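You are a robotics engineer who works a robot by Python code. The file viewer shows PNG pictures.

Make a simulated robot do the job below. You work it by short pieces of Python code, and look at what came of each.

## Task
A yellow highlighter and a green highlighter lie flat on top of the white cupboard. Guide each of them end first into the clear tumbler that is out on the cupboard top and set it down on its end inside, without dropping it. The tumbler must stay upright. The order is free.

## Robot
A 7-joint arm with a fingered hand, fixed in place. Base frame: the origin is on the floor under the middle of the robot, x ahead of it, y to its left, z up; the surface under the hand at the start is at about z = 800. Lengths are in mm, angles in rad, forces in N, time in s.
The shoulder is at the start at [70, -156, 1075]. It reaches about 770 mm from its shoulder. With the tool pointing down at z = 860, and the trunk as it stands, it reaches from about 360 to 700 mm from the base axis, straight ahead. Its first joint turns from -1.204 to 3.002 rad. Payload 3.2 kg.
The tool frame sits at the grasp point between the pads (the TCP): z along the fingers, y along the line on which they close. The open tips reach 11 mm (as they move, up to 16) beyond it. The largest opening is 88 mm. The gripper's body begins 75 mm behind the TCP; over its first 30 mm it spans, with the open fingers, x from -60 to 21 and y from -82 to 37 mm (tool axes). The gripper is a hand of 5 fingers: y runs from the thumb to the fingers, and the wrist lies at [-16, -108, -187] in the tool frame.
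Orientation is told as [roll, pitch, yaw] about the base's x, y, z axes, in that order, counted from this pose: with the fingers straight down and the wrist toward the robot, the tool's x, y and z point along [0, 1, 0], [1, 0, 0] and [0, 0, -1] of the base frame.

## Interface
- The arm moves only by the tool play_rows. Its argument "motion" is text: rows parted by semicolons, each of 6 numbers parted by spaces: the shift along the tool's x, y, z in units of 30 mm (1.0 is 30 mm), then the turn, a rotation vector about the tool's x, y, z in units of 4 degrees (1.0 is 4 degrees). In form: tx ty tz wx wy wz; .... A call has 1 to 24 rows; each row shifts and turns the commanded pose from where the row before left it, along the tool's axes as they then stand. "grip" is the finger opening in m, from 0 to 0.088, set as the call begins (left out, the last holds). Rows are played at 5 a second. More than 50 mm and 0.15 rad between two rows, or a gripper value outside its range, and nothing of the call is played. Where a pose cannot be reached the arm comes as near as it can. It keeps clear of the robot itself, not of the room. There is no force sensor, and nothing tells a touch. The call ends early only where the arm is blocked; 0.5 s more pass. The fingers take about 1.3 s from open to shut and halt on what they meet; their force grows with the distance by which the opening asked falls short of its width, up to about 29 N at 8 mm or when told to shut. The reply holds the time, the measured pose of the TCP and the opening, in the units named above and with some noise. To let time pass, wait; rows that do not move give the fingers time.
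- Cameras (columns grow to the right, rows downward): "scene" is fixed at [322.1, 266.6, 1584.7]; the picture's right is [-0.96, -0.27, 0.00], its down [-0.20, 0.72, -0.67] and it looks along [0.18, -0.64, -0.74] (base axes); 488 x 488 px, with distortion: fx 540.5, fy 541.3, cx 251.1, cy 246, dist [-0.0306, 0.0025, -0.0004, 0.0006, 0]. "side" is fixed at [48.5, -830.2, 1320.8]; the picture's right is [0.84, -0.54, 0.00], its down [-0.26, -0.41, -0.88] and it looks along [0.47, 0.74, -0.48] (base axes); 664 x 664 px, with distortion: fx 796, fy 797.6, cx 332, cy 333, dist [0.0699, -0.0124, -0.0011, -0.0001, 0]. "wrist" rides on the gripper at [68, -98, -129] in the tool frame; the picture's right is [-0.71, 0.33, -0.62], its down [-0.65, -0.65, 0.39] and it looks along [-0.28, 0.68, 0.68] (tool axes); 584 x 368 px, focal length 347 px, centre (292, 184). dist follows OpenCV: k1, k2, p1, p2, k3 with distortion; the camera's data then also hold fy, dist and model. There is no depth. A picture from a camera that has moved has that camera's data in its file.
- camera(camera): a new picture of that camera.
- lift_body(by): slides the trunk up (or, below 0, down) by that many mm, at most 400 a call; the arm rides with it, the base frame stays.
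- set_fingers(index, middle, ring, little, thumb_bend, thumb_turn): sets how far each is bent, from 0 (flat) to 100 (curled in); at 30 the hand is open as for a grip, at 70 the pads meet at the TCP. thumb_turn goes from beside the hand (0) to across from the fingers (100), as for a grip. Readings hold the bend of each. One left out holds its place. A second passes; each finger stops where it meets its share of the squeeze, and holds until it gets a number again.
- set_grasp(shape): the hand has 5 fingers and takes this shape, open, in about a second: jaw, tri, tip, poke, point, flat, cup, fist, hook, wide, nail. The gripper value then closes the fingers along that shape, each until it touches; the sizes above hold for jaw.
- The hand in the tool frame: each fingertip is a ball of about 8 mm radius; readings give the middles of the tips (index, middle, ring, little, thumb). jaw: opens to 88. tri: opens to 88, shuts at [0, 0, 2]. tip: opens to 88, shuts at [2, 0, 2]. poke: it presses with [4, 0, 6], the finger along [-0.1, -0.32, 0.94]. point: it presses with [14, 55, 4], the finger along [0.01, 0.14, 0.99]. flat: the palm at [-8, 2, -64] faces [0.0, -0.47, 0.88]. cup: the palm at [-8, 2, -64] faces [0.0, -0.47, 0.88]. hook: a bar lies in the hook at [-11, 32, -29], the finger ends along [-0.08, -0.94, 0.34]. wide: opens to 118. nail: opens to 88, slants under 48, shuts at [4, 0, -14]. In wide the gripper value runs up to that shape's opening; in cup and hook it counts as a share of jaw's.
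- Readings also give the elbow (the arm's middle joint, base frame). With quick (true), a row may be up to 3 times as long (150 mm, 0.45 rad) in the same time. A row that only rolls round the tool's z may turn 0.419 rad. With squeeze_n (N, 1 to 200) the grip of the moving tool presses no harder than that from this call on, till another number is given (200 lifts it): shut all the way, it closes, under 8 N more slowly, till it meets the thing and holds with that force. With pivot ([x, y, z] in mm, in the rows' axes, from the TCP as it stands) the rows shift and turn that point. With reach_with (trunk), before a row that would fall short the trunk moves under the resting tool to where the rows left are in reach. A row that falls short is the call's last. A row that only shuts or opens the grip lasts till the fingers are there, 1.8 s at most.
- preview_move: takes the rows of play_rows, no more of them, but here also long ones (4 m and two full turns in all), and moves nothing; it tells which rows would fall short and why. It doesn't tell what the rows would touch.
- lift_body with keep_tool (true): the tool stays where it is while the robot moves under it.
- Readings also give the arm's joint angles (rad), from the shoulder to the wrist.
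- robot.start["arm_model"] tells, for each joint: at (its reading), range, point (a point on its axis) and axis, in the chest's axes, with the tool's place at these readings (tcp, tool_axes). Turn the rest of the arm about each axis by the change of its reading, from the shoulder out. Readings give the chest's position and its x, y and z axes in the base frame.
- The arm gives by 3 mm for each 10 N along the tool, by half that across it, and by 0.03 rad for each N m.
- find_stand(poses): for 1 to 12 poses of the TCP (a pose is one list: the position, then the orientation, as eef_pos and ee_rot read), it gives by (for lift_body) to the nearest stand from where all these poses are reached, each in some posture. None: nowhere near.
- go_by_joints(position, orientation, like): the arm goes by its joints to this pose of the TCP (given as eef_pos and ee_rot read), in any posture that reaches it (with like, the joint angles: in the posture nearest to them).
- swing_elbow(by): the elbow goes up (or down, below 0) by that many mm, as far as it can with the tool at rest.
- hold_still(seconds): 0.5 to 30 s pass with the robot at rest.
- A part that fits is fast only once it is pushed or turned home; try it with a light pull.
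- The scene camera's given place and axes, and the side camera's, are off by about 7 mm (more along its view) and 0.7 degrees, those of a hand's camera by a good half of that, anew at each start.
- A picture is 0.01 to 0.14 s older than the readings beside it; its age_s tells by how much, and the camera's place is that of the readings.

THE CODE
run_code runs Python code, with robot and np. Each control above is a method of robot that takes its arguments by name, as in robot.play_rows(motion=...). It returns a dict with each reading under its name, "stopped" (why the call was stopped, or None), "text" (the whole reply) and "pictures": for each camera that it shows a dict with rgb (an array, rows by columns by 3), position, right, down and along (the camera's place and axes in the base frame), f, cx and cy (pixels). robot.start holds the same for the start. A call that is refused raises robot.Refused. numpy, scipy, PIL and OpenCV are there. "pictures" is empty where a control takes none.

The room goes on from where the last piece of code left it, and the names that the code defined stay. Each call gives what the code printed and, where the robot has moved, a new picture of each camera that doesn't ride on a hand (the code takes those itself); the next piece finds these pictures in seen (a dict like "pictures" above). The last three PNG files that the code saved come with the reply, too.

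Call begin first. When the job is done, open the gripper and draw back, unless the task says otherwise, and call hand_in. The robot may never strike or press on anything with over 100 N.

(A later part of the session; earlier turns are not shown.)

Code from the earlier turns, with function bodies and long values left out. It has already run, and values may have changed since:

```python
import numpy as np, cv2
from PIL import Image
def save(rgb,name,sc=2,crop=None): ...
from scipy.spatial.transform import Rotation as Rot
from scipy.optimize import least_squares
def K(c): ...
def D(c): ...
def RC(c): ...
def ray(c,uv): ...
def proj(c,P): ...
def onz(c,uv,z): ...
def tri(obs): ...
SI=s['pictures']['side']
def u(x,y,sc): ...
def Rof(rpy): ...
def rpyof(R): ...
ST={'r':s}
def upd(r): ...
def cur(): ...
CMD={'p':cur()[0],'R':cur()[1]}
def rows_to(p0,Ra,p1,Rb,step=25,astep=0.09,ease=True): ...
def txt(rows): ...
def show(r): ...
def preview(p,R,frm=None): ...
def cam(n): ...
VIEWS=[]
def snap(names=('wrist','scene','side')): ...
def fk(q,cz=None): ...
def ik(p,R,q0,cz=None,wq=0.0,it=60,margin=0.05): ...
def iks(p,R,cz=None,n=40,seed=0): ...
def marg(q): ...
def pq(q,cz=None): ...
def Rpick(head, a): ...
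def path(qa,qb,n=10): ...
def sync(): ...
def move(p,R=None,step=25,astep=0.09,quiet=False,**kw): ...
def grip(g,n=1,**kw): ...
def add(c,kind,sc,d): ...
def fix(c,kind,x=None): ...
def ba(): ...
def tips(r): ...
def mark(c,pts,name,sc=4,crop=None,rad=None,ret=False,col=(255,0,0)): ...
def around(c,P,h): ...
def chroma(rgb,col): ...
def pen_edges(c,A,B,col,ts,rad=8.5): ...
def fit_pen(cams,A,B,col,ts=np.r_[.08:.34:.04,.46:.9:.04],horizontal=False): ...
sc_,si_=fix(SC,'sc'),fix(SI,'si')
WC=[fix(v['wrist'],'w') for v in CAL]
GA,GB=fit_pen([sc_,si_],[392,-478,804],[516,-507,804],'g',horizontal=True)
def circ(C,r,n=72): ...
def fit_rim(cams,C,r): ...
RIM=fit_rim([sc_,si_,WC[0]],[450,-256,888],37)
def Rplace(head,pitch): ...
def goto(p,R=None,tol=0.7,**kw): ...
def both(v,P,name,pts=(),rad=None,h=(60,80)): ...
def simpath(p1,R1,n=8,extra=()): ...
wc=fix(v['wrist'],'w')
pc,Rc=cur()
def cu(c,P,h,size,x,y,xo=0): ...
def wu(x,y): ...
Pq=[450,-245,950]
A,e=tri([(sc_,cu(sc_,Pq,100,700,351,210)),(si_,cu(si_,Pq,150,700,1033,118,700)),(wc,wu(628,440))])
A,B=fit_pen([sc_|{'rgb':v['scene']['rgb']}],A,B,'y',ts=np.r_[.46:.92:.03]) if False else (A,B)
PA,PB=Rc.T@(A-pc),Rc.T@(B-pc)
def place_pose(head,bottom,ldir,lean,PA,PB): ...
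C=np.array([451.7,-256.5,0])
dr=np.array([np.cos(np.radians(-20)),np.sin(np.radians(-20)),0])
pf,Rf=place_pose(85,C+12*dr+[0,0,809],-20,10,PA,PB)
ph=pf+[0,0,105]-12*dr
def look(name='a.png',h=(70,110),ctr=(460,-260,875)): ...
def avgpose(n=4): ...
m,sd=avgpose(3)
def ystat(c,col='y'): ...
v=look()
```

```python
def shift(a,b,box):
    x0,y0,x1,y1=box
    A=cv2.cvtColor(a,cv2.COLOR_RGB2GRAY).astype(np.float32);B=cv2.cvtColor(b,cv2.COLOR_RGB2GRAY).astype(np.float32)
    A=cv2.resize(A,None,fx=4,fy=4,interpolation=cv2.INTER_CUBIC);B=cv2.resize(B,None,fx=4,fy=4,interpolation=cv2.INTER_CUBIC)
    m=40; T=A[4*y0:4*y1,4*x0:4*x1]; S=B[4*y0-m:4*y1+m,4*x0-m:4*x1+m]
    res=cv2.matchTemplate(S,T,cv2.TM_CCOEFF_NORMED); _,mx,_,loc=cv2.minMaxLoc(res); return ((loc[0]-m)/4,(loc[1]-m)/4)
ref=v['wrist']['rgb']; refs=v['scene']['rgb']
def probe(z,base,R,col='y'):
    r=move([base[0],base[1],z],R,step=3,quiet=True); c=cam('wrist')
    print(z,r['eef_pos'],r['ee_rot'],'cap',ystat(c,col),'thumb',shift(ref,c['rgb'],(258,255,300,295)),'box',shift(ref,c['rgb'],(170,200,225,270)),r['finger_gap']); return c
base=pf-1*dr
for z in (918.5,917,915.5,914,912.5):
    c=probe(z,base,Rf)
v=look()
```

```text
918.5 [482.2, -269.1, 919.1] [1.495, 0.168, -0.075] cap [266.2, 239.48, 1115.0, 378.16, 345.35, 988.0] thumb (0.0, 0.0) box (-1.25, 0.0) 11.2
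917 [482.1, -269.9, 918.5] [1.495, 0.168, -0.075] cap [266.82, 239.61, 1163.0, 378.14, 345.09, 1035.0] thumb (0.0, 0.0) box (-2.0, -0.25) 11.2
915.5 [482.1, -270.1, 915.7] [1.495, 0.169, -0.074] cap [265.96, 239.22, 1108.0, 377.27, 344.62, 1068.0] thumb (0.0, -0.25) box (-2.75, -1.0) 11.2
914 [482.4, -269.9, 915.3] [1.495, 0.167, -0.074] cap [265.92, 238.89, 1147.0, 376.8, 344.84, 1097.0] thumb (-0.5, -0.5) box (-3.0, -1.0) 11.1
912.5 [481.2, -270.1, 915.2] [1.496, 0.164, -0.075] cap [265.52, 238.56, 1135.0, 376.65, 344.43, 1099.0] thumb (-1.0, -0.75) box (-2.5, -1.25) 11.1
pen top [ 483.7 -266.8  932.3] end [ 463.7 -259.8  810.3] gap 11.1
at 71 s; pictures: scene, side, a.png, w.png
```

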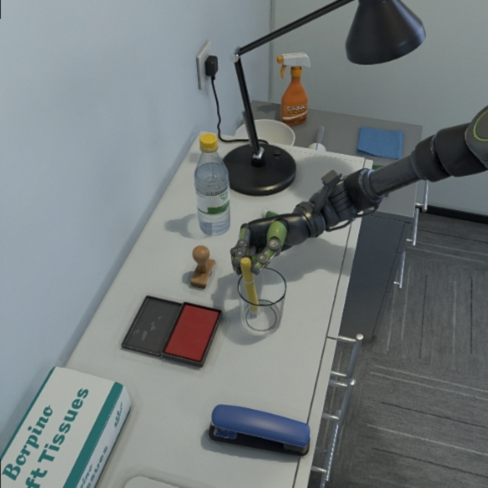

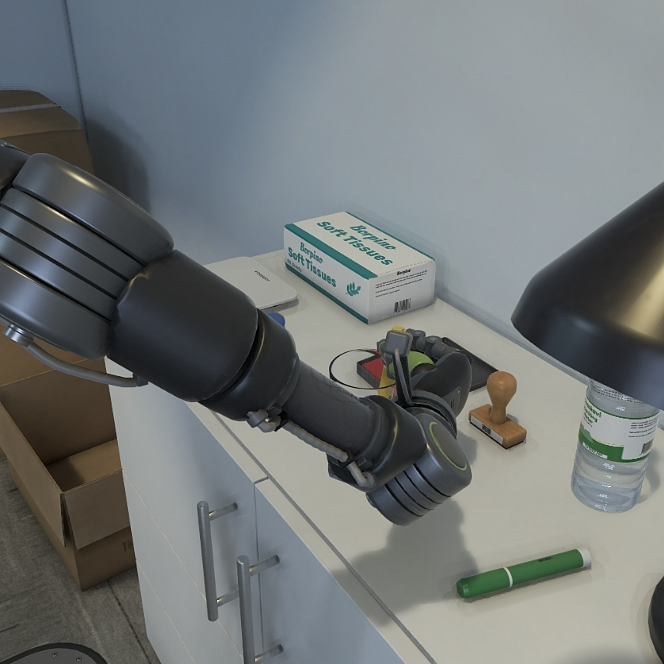

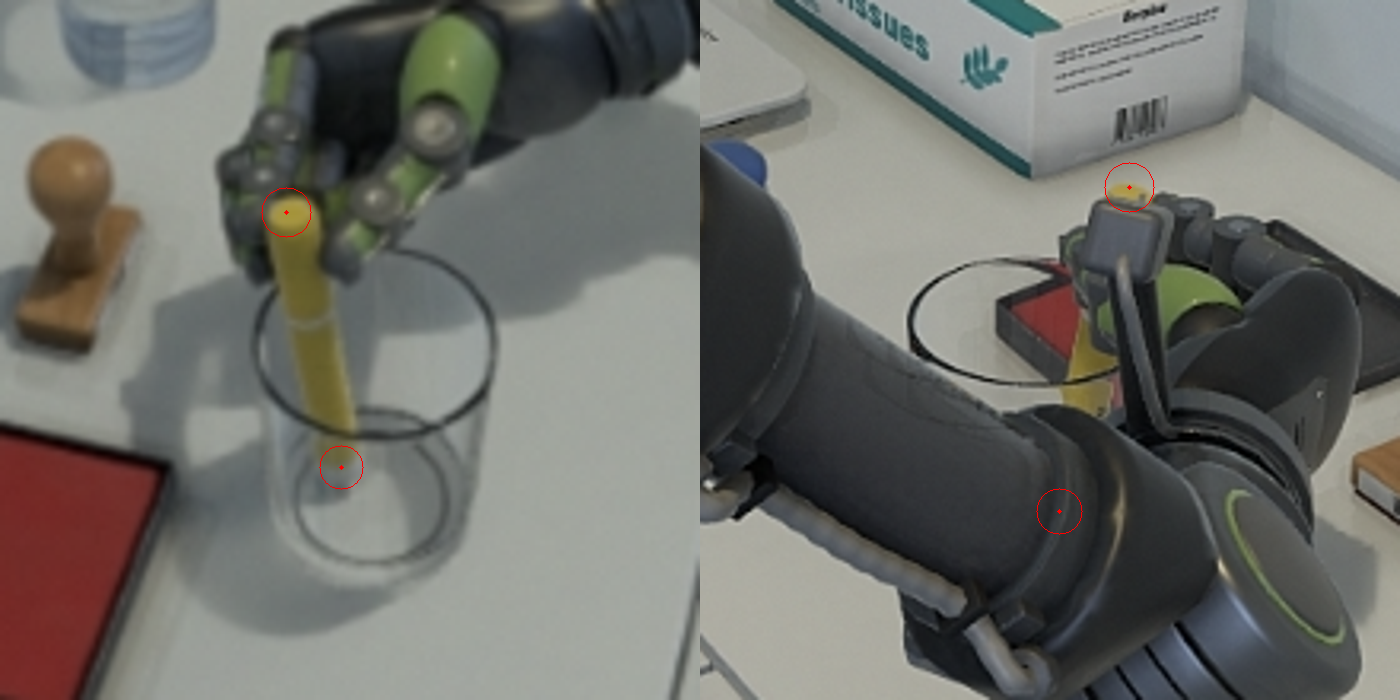

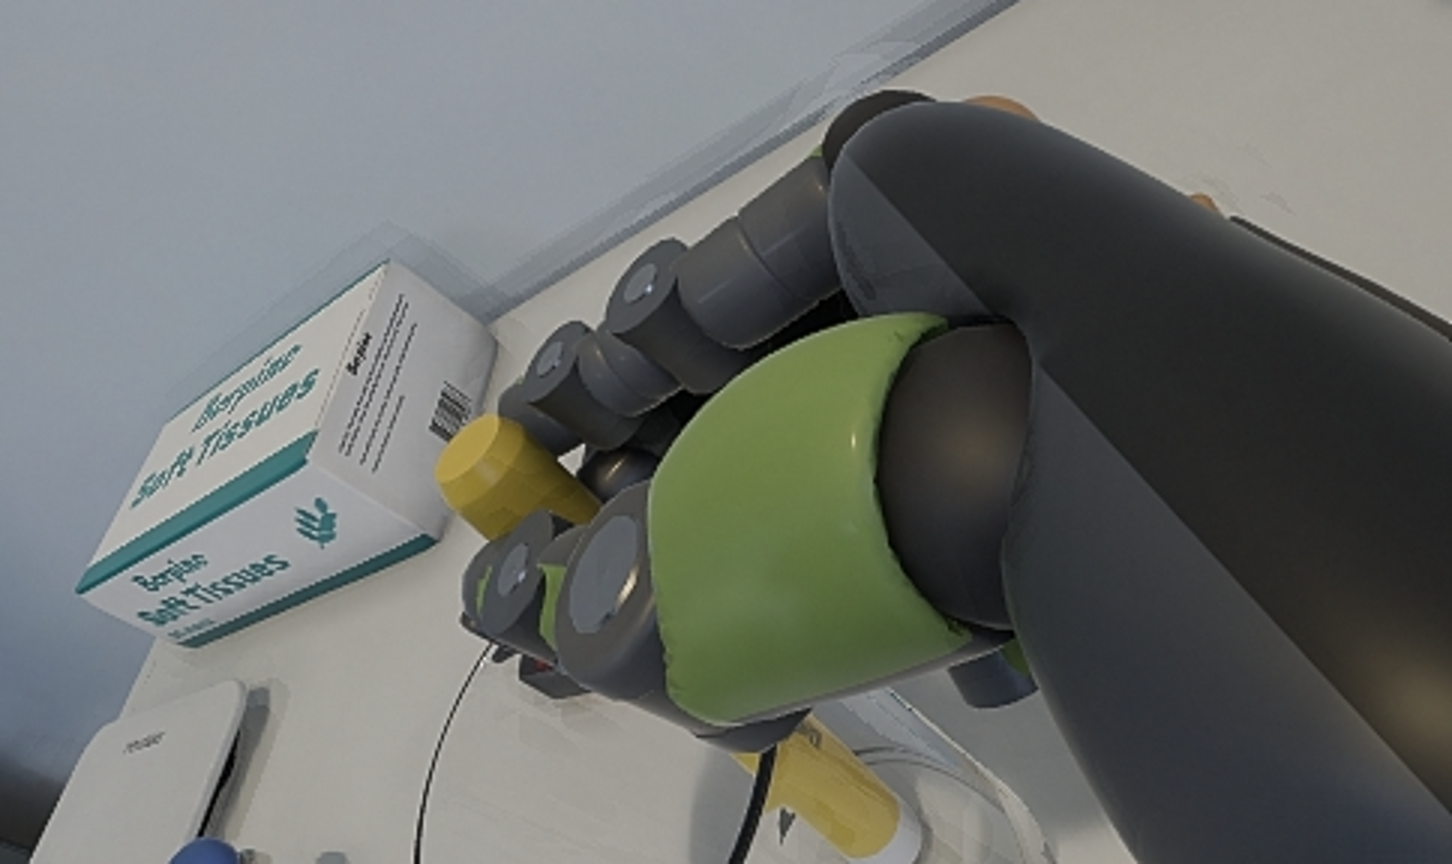

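```python
c=probe(914.6,base,Rf)
r=grip(0.018,n=2); print(r['finger_gap'],r['eef_pos'])
r=grip(0.028,n=2); print(r['finger_gap'],r['eef_pos'])
r=grip(0.046,n=2); print(r['finger_gap'],r['eef_pos'])
v=look()
```

```text
914.6 [481.5, -269.9, 915.4] [1.496, 0.166, -0.075] cap [265.52, 238.6, 1128.0, 376.89, 344.81, 1093.0] thumb (-1.0, -0.75) box (-2.5, -1.25) 11.1
21.3 [481.1, -270.4, 914.9]
31.8 [481.1, -270.4, 915.0]
49.1 [481.1, -270.4, 915.0]
pen top [ 483.6 -267.   932.1] end [ 463.3 -260.3  810.1] gap 49.1
at 75 s; pictures: scene, side, a.png, w.png
```

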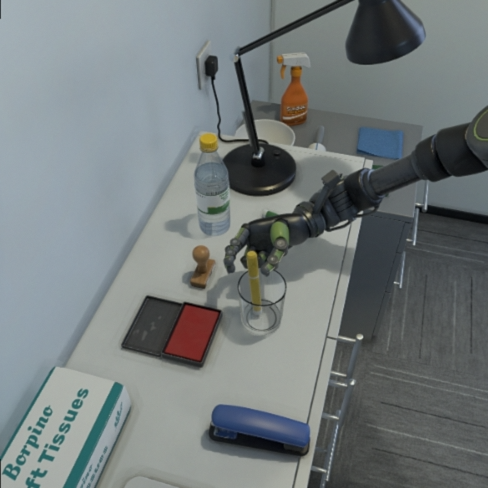

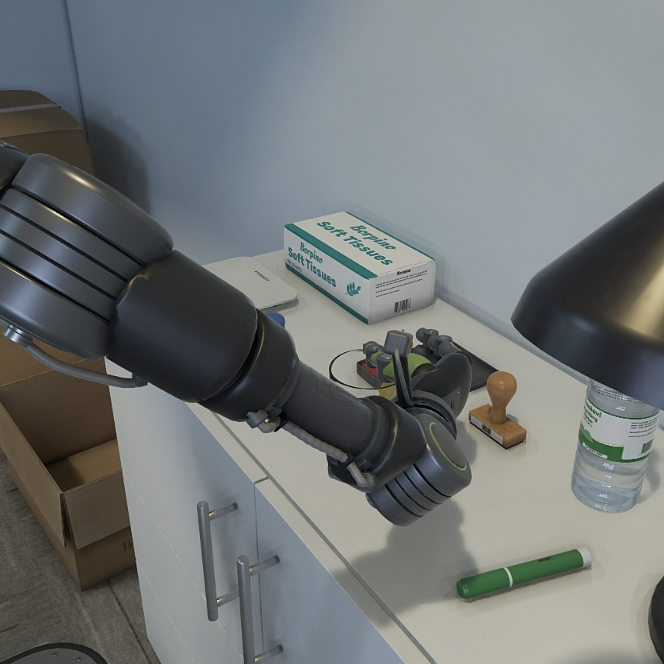

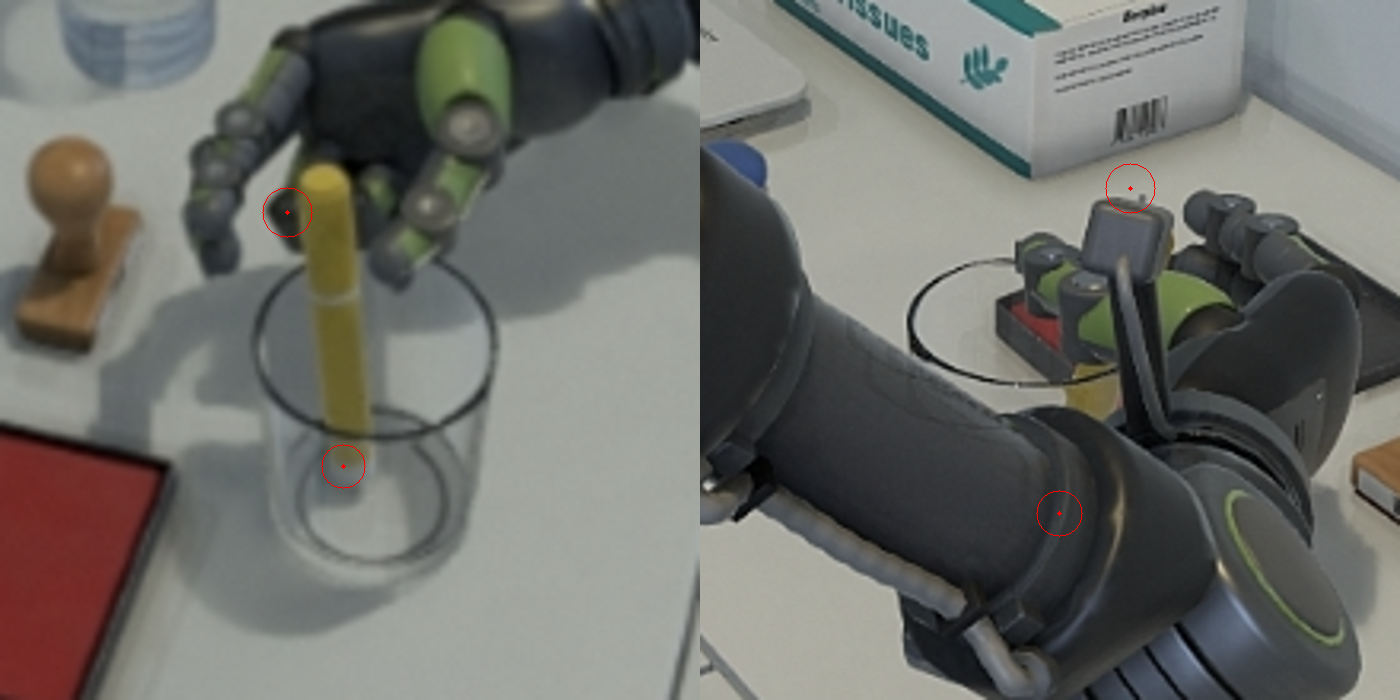

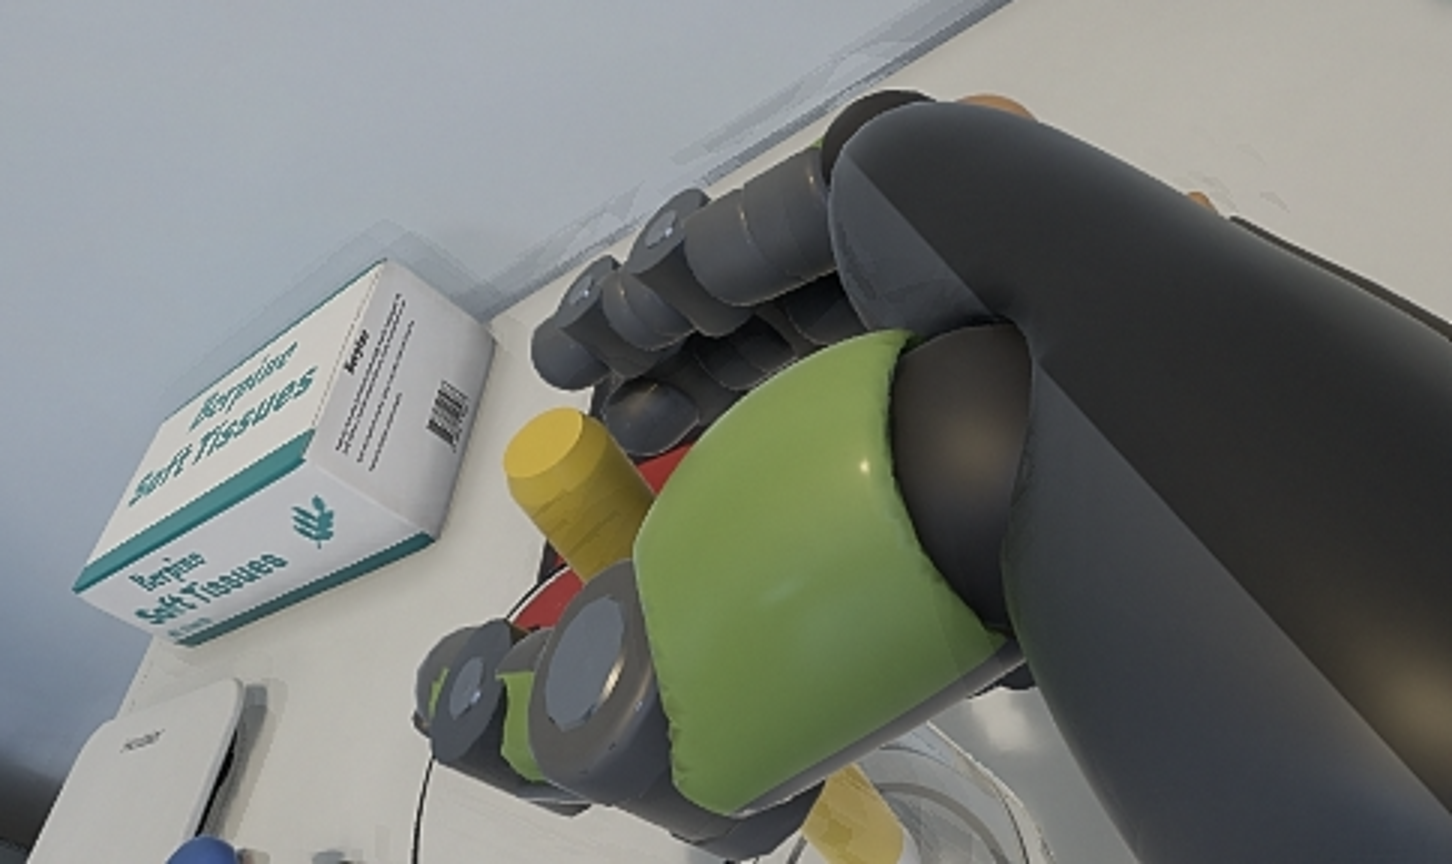

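```python
p0=CMD['p'].copy()
r=move(p0+[-5,-35,10],Rf,step=6)
r=move(p0+[-15,-50,100],Rf,step=15)
v=look()
```

```text
t 76.8 pos [477.1, -304.6, 925.8] rot [1.494, 0.167, -0.074] gap 49.1 stopped None 
  q [1.574, 1.36, 0.766, 1.22, 0.518, -1.141, -0.654] elbow [140.6, -395.4, 1140.2] chest z 1160.3
  err [2.4 1.3 1.2] [-0.3  0.1  0. ]
t 78.5 pos [463.8, -319.2, 1016.8] rot [1.494, 0.167, -0.074] gap 49.1 stopped None 
  q [1.868, 1.658, 0.902, 1.429, 0.044, -1.063, -0.248] elbow [74.7, -409.3, 1144.4] chest z 1160.3
  err [-0.9  1.7  2.2] [-0.3  0.1  0. ]
pen top [ 466.3 -315.8 1033.9] end [ 446.  -309.1  911.9] gap 49.1
at 79 s; pictures: scene, side, a.png, w.png
```

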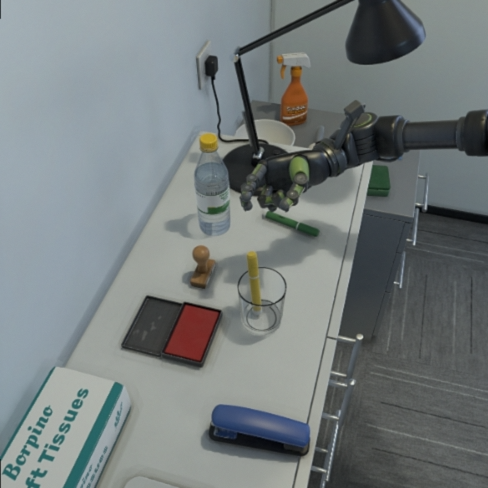

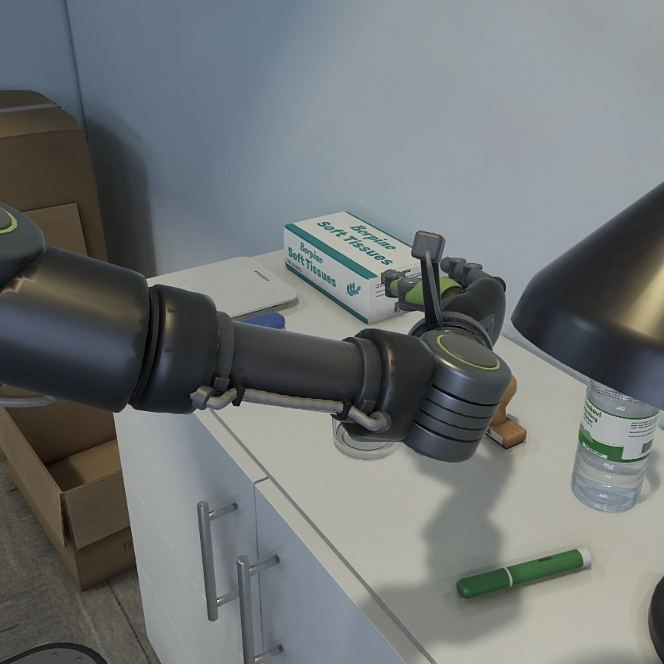

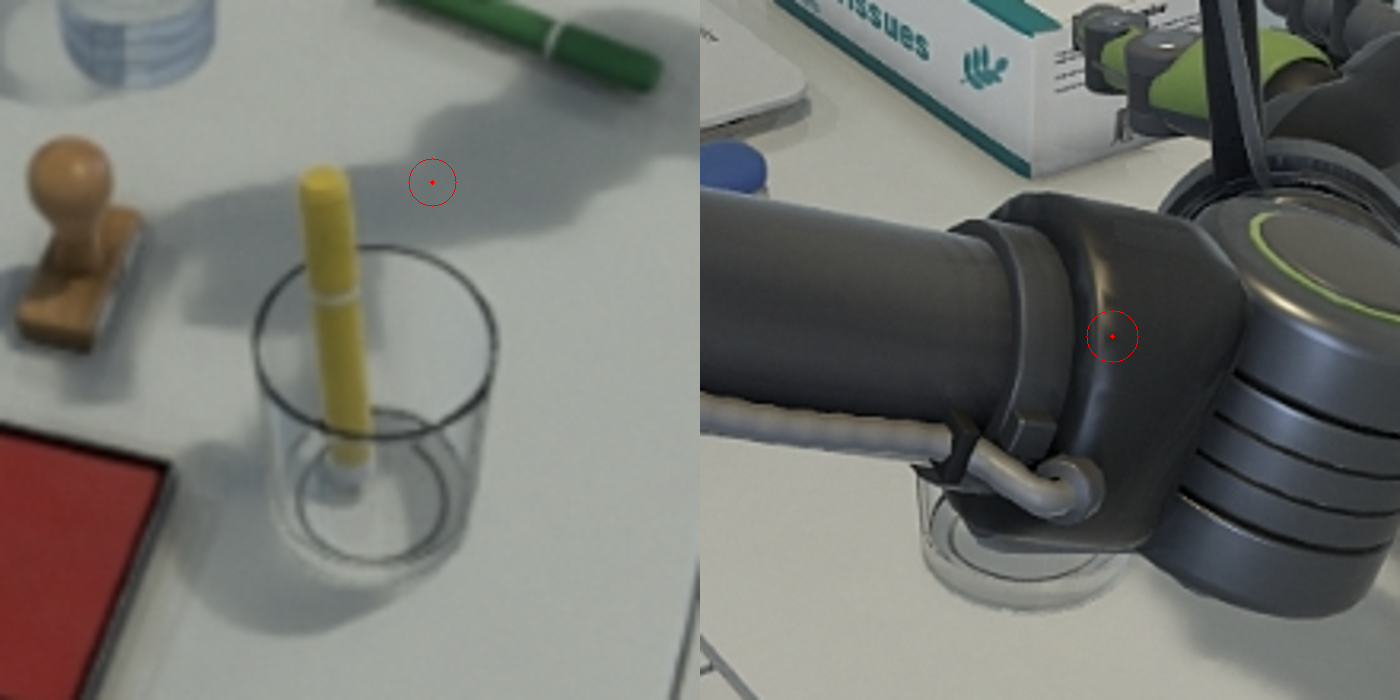

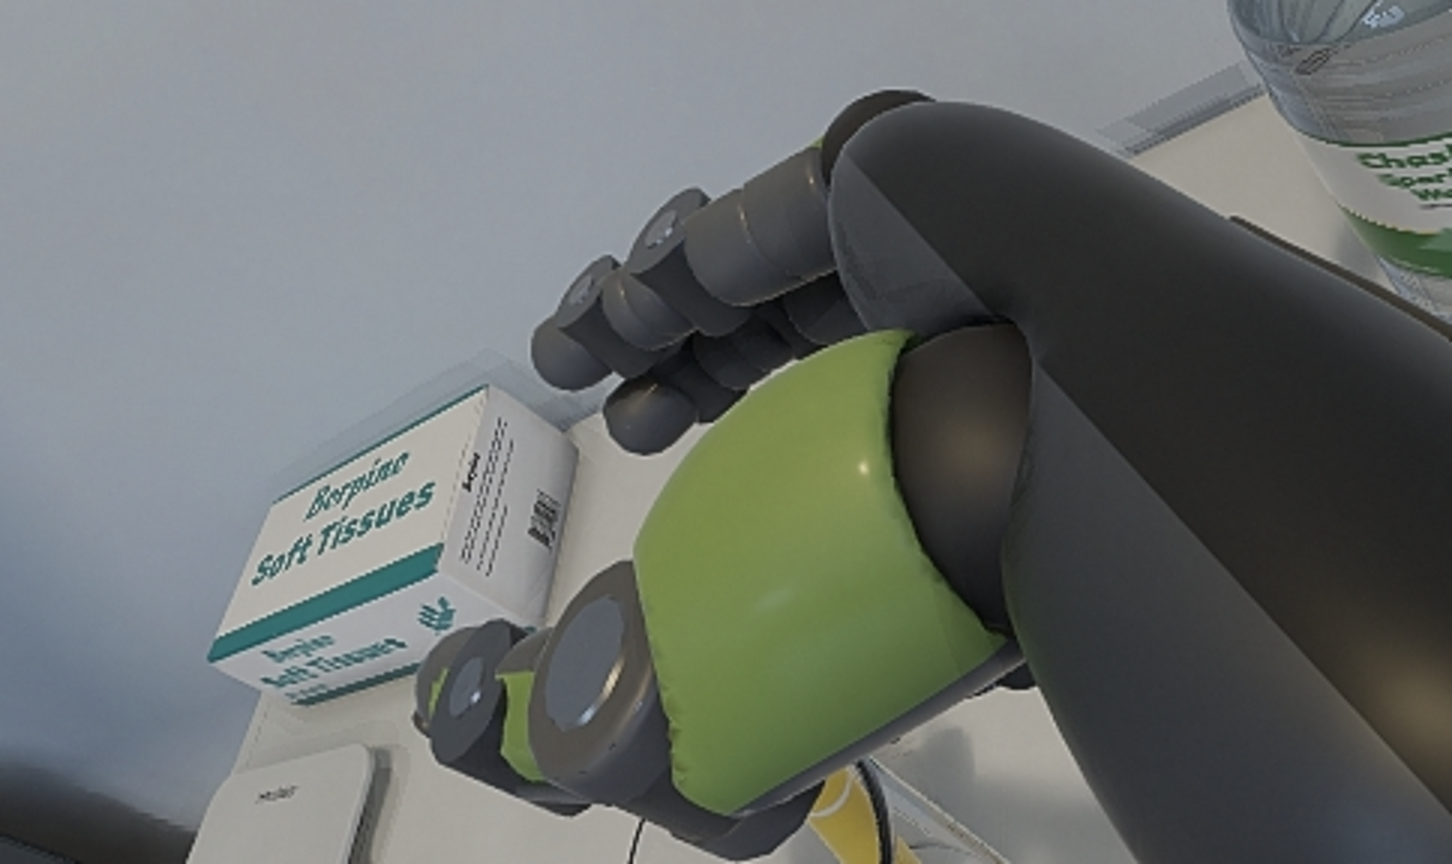

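```python
lp=[(sc_,np.array(u(x,y,5))+[220,0]) for x,y in[(640,292),(680,316),(740,324),(800,318),(940,266),(990,233),(1022,200)]]+[(si_,np.array(u(x,y,3))+[430,130]) for x,y in[(244,572),(270,610),(320,655),(400,707),(480,745),(580,790),(700,838)]]
def ring3(x,n=360):
    t=np.linspace(0,2*np.pi,n); return x[:3]+Rot.from_rotvec([x[3],x[4],0]).apply(x[5]*np.c_[np.cos(t),np.sin(t),0*t])
def res(x):
    P=ring3(x,2000); q={id(c):proj(c,P) for c in (sc_,si_)}
    return [np.linalg.norm(q[id(c)]-uv,axis=1).min() for c,uv in lp]
best=None
for x0 in ([332,-640,1125,0,0,66],[332,-640,1125,0,-.3,66],[332,-630,1125,.2,-.3,66]):
    sol=least_squares(res,x0,x_scale=[1,1,1,.02,.02,1],diff_step=1e-3); print(sol.x[:3],sol.x[3:].round(2).tolist(),sol.cost,ring3(sol.x).min(0),ring3(sol.x).max(0))
    if best is None or sol.cost<best.cost: best=sol
LR=ring3(best.x,72)
vv=VIEWS[-1]
a=mark(fix(vv['scene'],'sc'),LR,None,5,(320,0,460,140),None,True); b=mark(fix(SI,'si'),LR,None,3.5,(464,230,664,430),None,True)
Image.fromarray(np.hstack([a,b])).save('a.png')
def segd(P,a,b):
    t=np.clip((P-a)@(b-a)/((b-a)@(b-a)),0,1); return np.linalg.norm(P-(a+t[:,None]*(b-a)),axis=1).min()
RG=Rpick(-13.7,8)
for cz in (1000,1070):
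    q=np.array([1.3,1.5,1.4,1.0,-.6,-1.3,-2.0])
    for p_ in ([411.5,-482.3,813],[411.5,-482.3,835],[420,-400,835],[420,-400,900],[420,-350,960]):
        q,e=ik(np.array(p_),RG,q,cz); pq(q,cz); pts=fk(q,cz)[2]; print('    e %.3f lamp to forearm axis %.0f'%(e,segd(LR,pts[3],pts[5])))
```

```text
[ 335.5 -644.6 1127. ] [-0.01, 0.35, 66.01] 1.9382933530057014 [ 273.5 -710.6 1104.2] [ 397.5 -578.6 1149.8]
[ 321.5 -692.6 1136.4] [-0.2, 0.66, 92.92] 29.22040528747181 [ 247.6 -783.9 1077.5] [ 395.5 -601.3 1195.3]
[ 351.1 -652.2 1132.5] [-0.03, 0.23, 81.93] 8.175738543061646 [ 271.3 -734.1 1113.7] [ 430.9 -570.3 1151.4]
q  1.56  1.40  1.58  0.82 -0.92 -1.67 -1.93  m 0.34 elb [ 138.7 -395.5 1000.5] wr [ 376.4 -584.7 1000.1]
    e 0.000 lamp to forearm axis 111
q  1.62  1.40  1.60  0.82 -0.96 -1.72 -1.89  m 0.29 elb [ 139.5 -395.2 1004.9] wr [ 376.4 -584.6 1022.1]
    e 0.000 lamp to forearm axis 89
q  1.61  1.57  1.60  1.33 -0.94 -1.51 -1.61  m 0.50 elb [  98.3 -403.6 1002.7] wr [ 384.9 -502.3 1022.2]
    e 0.000 lamp to forearm axis 127
q  1.71  1.52  1.70  1.28 -0.99 -1.68 -1.51  m 0.33 elb [ 108.7 -402.  1010.1] wr [ 384.9 -502.4 1087.2]
    e 0.000 lamp to forearm axis 91
q  1.81  1.49  1.79  1.41 -1.00 -1.73 -1.27  m 0.27 elb [ 114.9 -400.5 1017.9] wr [ 384.9 -452.3 1147.2]
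    e 0.000 lamp to forearm axis 133
q  1.41  1.36  1.48  0.77 -0.76 -1.53 -2.07  m 0.48 elb [ 147.9 -392.2 1055.3] wr [ 376.4 -584.7 1000.1]
    e 0.000 lamp to forearm axis 111
q  1.47  1.38  1.49  0.80 -0.81 -1.56 -2.02  m 0.44 elb [ 143.1 -394.  1061.1] wr [ 376.4 -584.7 1022.1]
    e 0.000 lamp to forearm axis 89
q  1.49  1.56  1.50  1.32 -0.87 -1.34 -1.75  m 0.66 elb [ 101.1 -403.2 1066.2] wr [ 384.9 -502.3 1022.2]
    e 0.000 lamp to forearm axis 127
q  1.60  1.57  1.60  1.33 -0.93 -1.50 -1.62  m 0.51 elb [  98.  -403.6 1072.3] wr [ 384.9 -502.4 1087.2]
    e 0.000 lamp to forearm axis 91
q  1.69  1.59  1.69  1.52 -0.97 -1.55 -1.38  m 0.46 elb [  93.3 -404.  1077. ] wr [ 384.9 -452.3 1147.2]
    e 0.000 lamp to forearm axis 133
at 79 s; pictures: a.png
```

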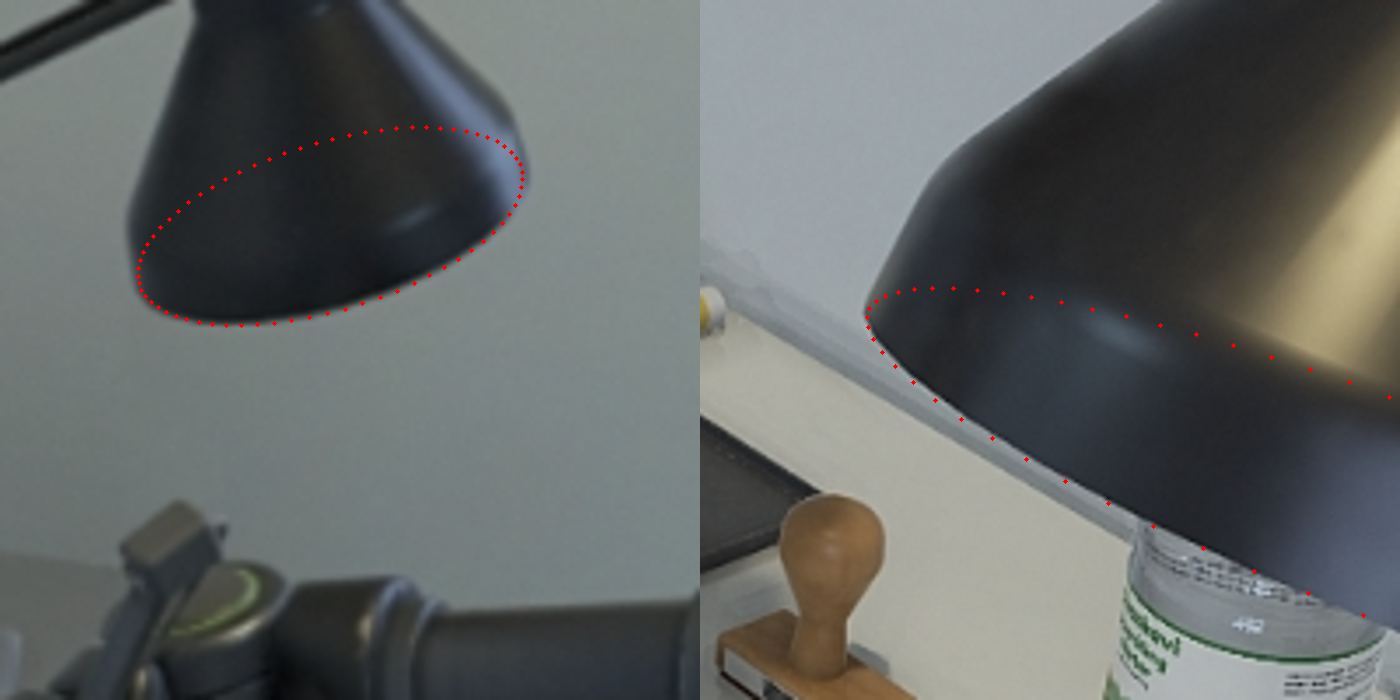

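```python
YT=np.array([470,-283,932.])
def check(way,q=None,extra=(),n=5):
    p0,Ra=CMD['p'],CMD['R']; q=np.array(ST['r']['joint angles']) if q is None else q
    for p1,R1 in way:
        p1=np.array(p1,float); rv=Rot.from_matrix(Ra.T@R1).as_rotvec(); print('to',p1,'angle %.0f'%np.degrees(np.linalg.norm(rv)))
        for t in np.linspace(0,1,n+1)[1:]:
            p_=p0+(p1-p0)*t; R_=Ra@Rot.from_rotvec(rv*t).as_matrix(); q,e=ik(p_,R_,q); pts=fk(q)[2]; cm=p_+R_@[68,-98,-129]
            print('   m %.2f e %.3f'%(marg(q),e),'q6 %.2f'%q[5],'wr',pts[5].round(),'lamp-arm %.0f'%segd(LR,pts[3],pts[5]),'lamp-cam %.0f'%np.linalg.norm(LR-cm,axis=1).min(),'low %.0f'%min((p_+R_@x)[2] for x in([-61,20,-50],[-61,-60,-119],[0,0,12],[-20,40,10])),[(p_+R_@x).round().tolist() for x in extra])
        p0,Ra=p1,R1
r=move([440,-290,1040],Rf,step=15)
r=upd(robot.lift_body(by=-70,keep_tool=True)); show(r); sync()
check([([425,-280,1010],RG),([405,-370,950],RG),([405,-390,835],RG),([411.5,-482.3,835],RG)])
print(preview([425,-280,1010],RG))
```

```text
t 79.8 pos [442.0, -288.6, 1040.5] rot [1.497, 0.168, -0.077] gap 49.1 stopped None 
  q [1.871, 1.834, 1.026, 1.677, -0.14, -0.967, -0.096] elbow [35.9, -400.4, 1134.6] chest z 1160.3
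  err [2.  1.4 0.5] [-0.1  0.1 -0.2]
t 81.4 pos [440.8, -288.4, 1041.9] rot [1.495, 0.167, -0.077] gap 49.1 stopped None 
  q [1.766, 1.873, 1.332, 1.744, -0.234, -0.984, 0.147] elbow [23.2, -398.0, 1072.5] chest z 1088.6
to [ 425. -280. 1010.] angle 123
   m 0.80 e 0.000 q6 -1.21 wr [ 355. -482. 1079.] lamp-arm 107 lamp-cam 181 low 997 []
   m 0.64 e 0.000 q6 -1.37 wr [ 384. -479. 1111.] lamp-arm 107 lamp-cam 191 low 1016 []
   m 0.54 e 0.000 q6 -1.46 wr [ 402. -459. 1146.] lamp-arm 130 lamp-cam 203 low 1013 []
   m 0.51 e 0.000 q6 -1.50 wr [ 404. -425. 1177.] lamp-arm 163 lamp-cam 214 low 1005 []
   m 0.51 e 0.000 q6 -1.49 wr [ 390. -382. 1197.] lamp-arm 196 lamp-cam 224 low 998 []
to [ 405. -370.  950.] angle 0
   m 0.50 e 0.000 q6 -1.50 wr [ 386. -400. 1185.] lamp-arm 182 lamp-cam 207 low 986 []
   m 0.50 e 0.000 q6 -1.51 wr [ 382. -418. 1173.] lamp-arm 166 lamp-cam 190 low 974 []
   m 0.49 e 0.000 q6 -1.52 wr [ 378. -436. 1161.] lamp-arm 149 lamp-cam 175 low 962 []
   m 0.48 e 0.000 q6 -1.53 wr [ 374. -454. 1149.] lamp-arm 130 lamp-cam 162 low 950 []
   m 0.47 e 0.000 q6 -1.53 wr [ 370. -472. 1137.] lamp-arm 111 lamp-cam 150 low 938 []
to [ 405. -390.  835.] angle 0
   m 0.52 e 0.000 q6 -1.48 wr [ 370. -476. 1114.] lamp-arm 106 lamp-cam 157 low 915 []
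   m 0.57 e 0.000 q6 -1.43 wr [ 370. -480. 1091.] lamp-arm 106 lamp-cam 167 low 892 []
   m 0.63 e 0.000 q6 -1.38 wr [ 370. -484. 1068.] lamp-arm 111 lamp-cam 180 low 869 []
   m 0.68 e 0.000 q6 -1.33 wr [ 370. -488. 1045.] lamp-arm 120 lamp-cam 194 low 846 []
   m 0.73 e 0.000 q6 -1.28 wr [ 370. -492. 1022.] lamp-arm 133 lamp-cam 210 low 823 []
to [ 411.5 -482.3  835. ] angle 0
   m 0.69 e 0.000 q6 -1.32 wr [ 371. -511. 1022.] lamp-arm 121 lamp-cam 200 low 823 []
   m 0.65 e 0.000 q6 -1.35 wr [ 372. -529. 1022.] lamp-arm 110 lamp-cam 191 low 823 []
   m 0.61 e 0.000 q6 -1.40 wr [ 374. -548. 1022.] lamp-arm 101 lamp-cam 184 low 823 []
   m 0.56 e 0.000 q6 -1.44 wr [ 375. -566. 1022.] lamp-arm 94 lamp-cam 179 low 823 []
   m 0.51 e 0.000 q6 -1.50 wr [ 376. -585. 1022.] lamp-arm 89 lamp-cam 175 low 823 []
every row is in reach
fingertips at the last pose, as now bent (base frame): [[424.0, -249.0, 1005.0], [442.0, -252.0, 1008.0], [445.0, -290.0, 1060.0], [458.0, -295.0, 1067.0], [419.0, -310.0, 1007.0]]
at 81 s; pictures: scene, side
```

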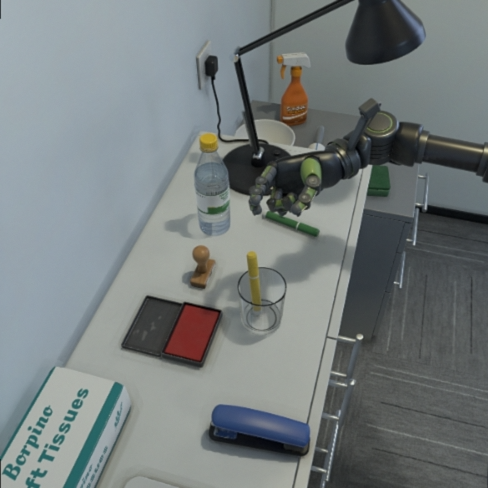

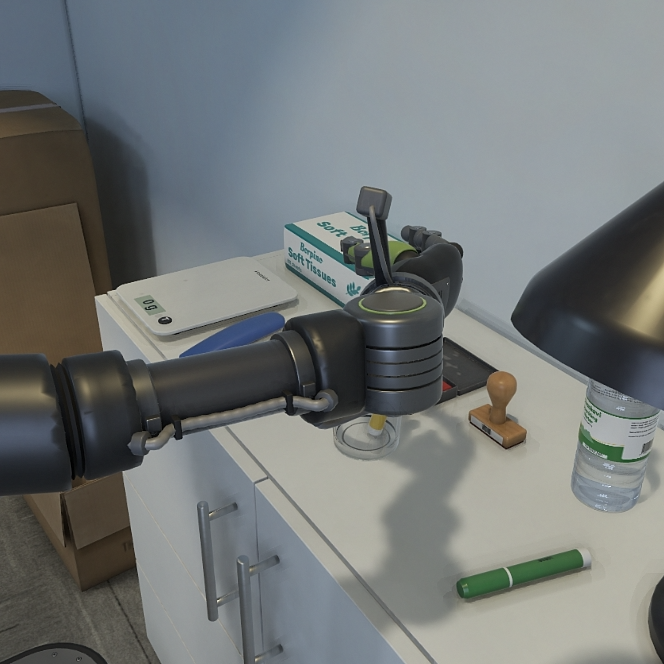

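```python
r=move([425,-280,1020],RG,step=20,astep=0.1)
vY=snap()
r=move([405,-375,960],RG,step=15,grip=0.034)
r=move([405,-390,838],RG,step=15)
v=snap(); save(v['wrist']['rgb'],'w.png',2.5)
both(vY,[460,-260,875],'a.png',h=(70,110))
```

```text
t 86.2 pos [426.0, -279.5, 1018.7] rot [-0.141, -0.002, 1.334] gap 49.1 stopped None 
  q [2.039, 1.527, 1.452, 1.693, -0.974, -1.513, -1.129] elbow [104.2, -401.4, 1103.6] chest z 1088.7
  err [ 1.   0.5 -1.3] [ 0.1 -0.1  0.1]
t 88.3 pos [406.1, -374.3, 957.7] rot [-0.138, -0.005, 1.334] gap 36.2 stopped None 
  q [1.984, 1.642, 1.358, 1.503, -0.983, -1.562, -1.461] elbow [82.2, -406.8, 1086.7] chest z 1088.7
  err [ 1.1  0.7 -2.3] [0.3 0.  0.1]
t 90.7 pos [405.2, -389.0, 836.5] rot [-0.138, -0.005, 1.334] gap 35.9 stopped None 
  q [1.834, 1.623, 1.117, 1.428, -0.885, -1.285, -1.742] elbow [86.2, -406.6, 1084.2] chest z 1088.7
  err [ 0.2  1.  -1.5] [0.3 0.  0.1]
at 91 s; pictures: scene, side, w.png, a.png
```

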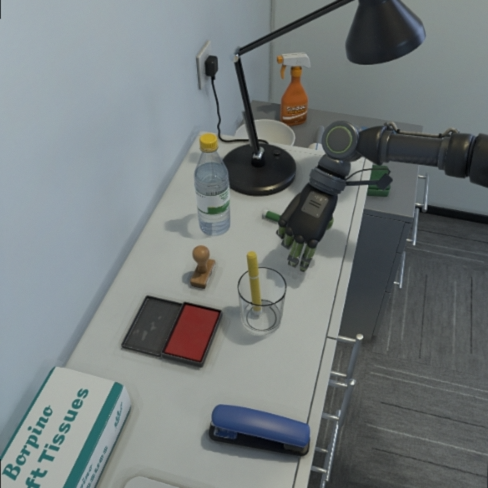

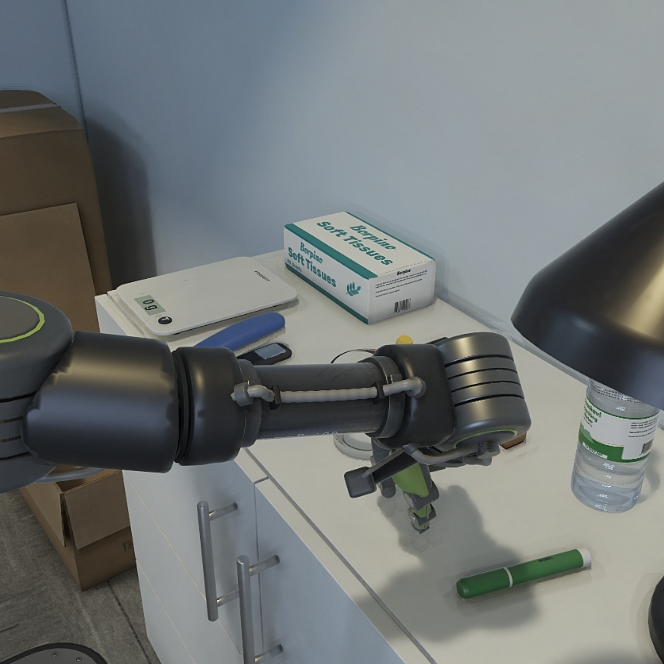

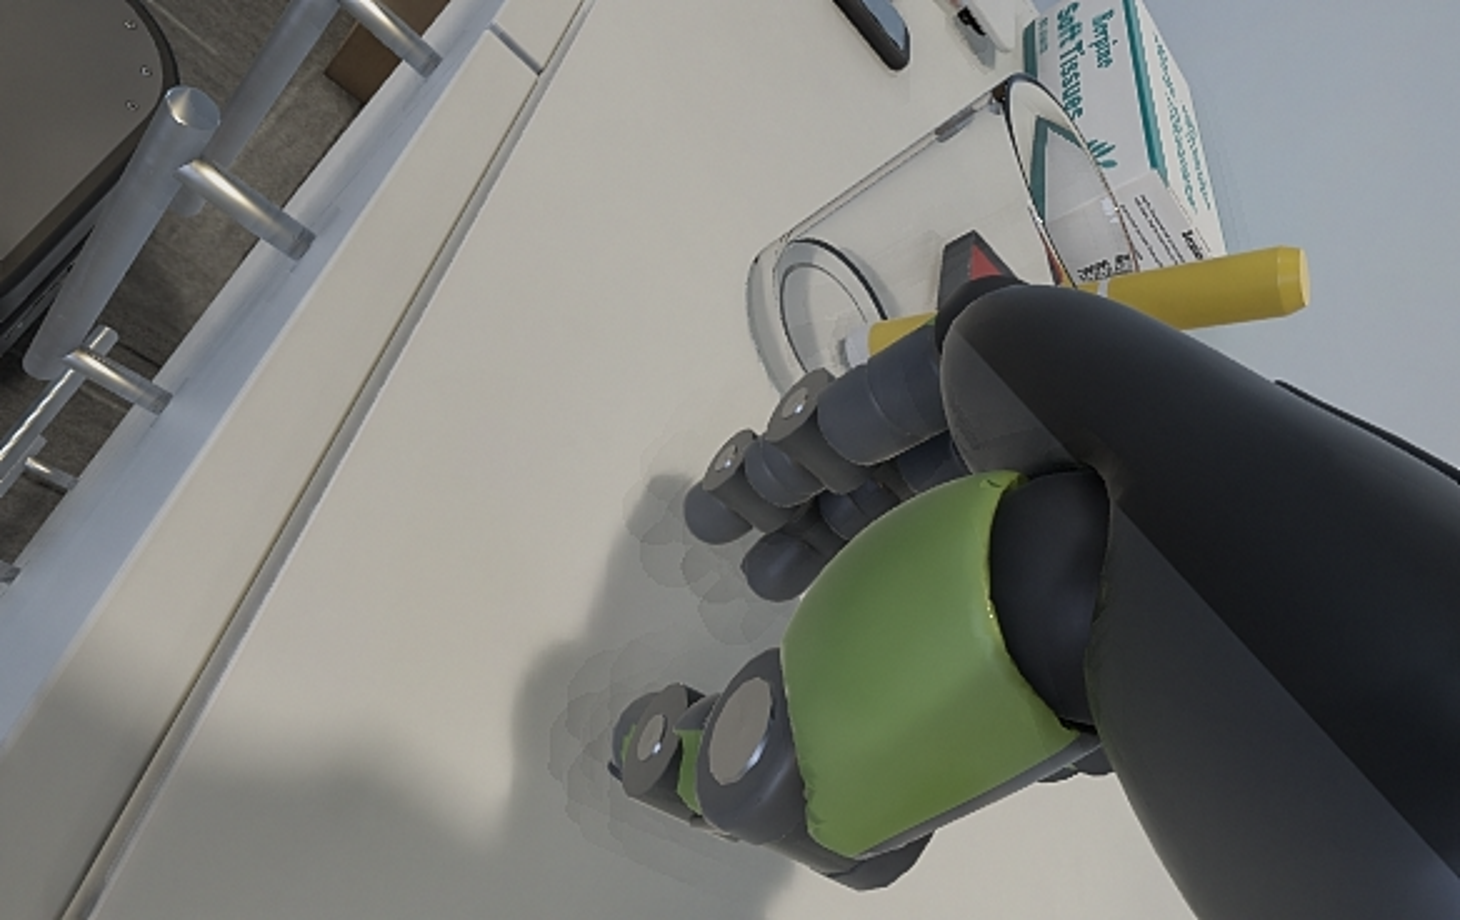

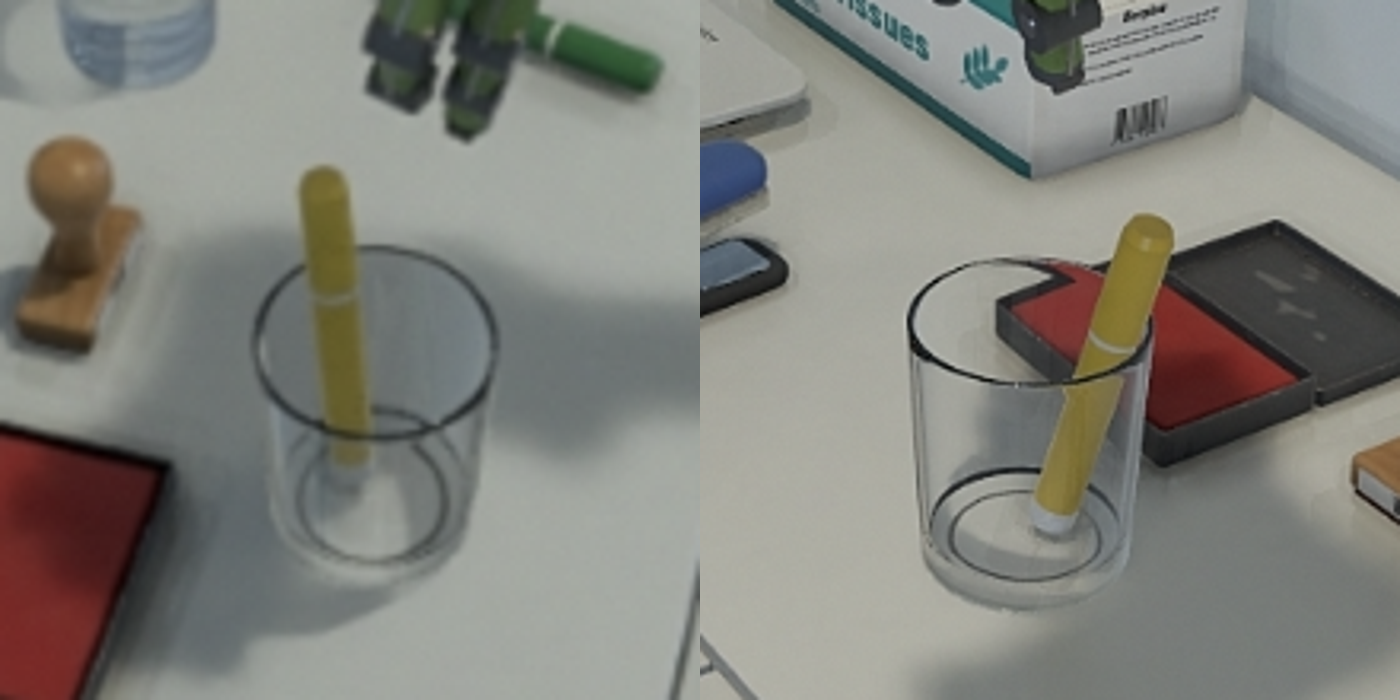

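```python
cq=[460,-260,875]
YT,e=tri([(sc_,cu(sc_,cq,70,700,324,183)),(si_,cu(si_,cq,110,700,1149,225,700))]); print('top',YT,e)
YBt,e=tri([(sc_,cu(sc_,cq,70,700,352,470)),(si_,cu(si_,cq,110,700,1052,524,700))]); print('bot',YBt,e)
r=move([411.5,-482.3,838],RG,step=10)
v=snap(); wc=fix(v['wrist'],'w')
mark(wc,[GA,GB],'w.png',4,(100,120,420,368),8)
for e in np.array(pen_edges(wc,GA,GB,'g',[.08,.12,.16,.2,.24])).reshape(-1,2,2): print(onz(wc,e.mean(0),806),end=' ')
both(v,[430,-490,830],'a.png',h=(60,110))
```

```text
top [ 476.9 -285.2  929. ] [0.7 0.7]
bot [ 460.1 -261.3  807.4] [0.1 0.1]
t 93.2 pos [415.0, -481.9, 835.7] rot [-0.138, -0.005, 1.334] gap 36.4 stopped None 
  q [1.731, 1.351, 1.044, 0.796, -0.63, -1.494, -2.086] elbow [147.8, -391.8, 1087.8] chest z 1088.7
  err [ 3.5  0.4 -2.3] [0.3 0.  0.1]
[ 403.1 -477.7  806. ] [ 407.9 -479.5  806. ] [ 412.8 -480.7  806. ] [ 417.8 -481.9  806. ] [ 422.7 -483.3  806. ]
at 93 s; pictures: scene, side, w.png, a.png
```

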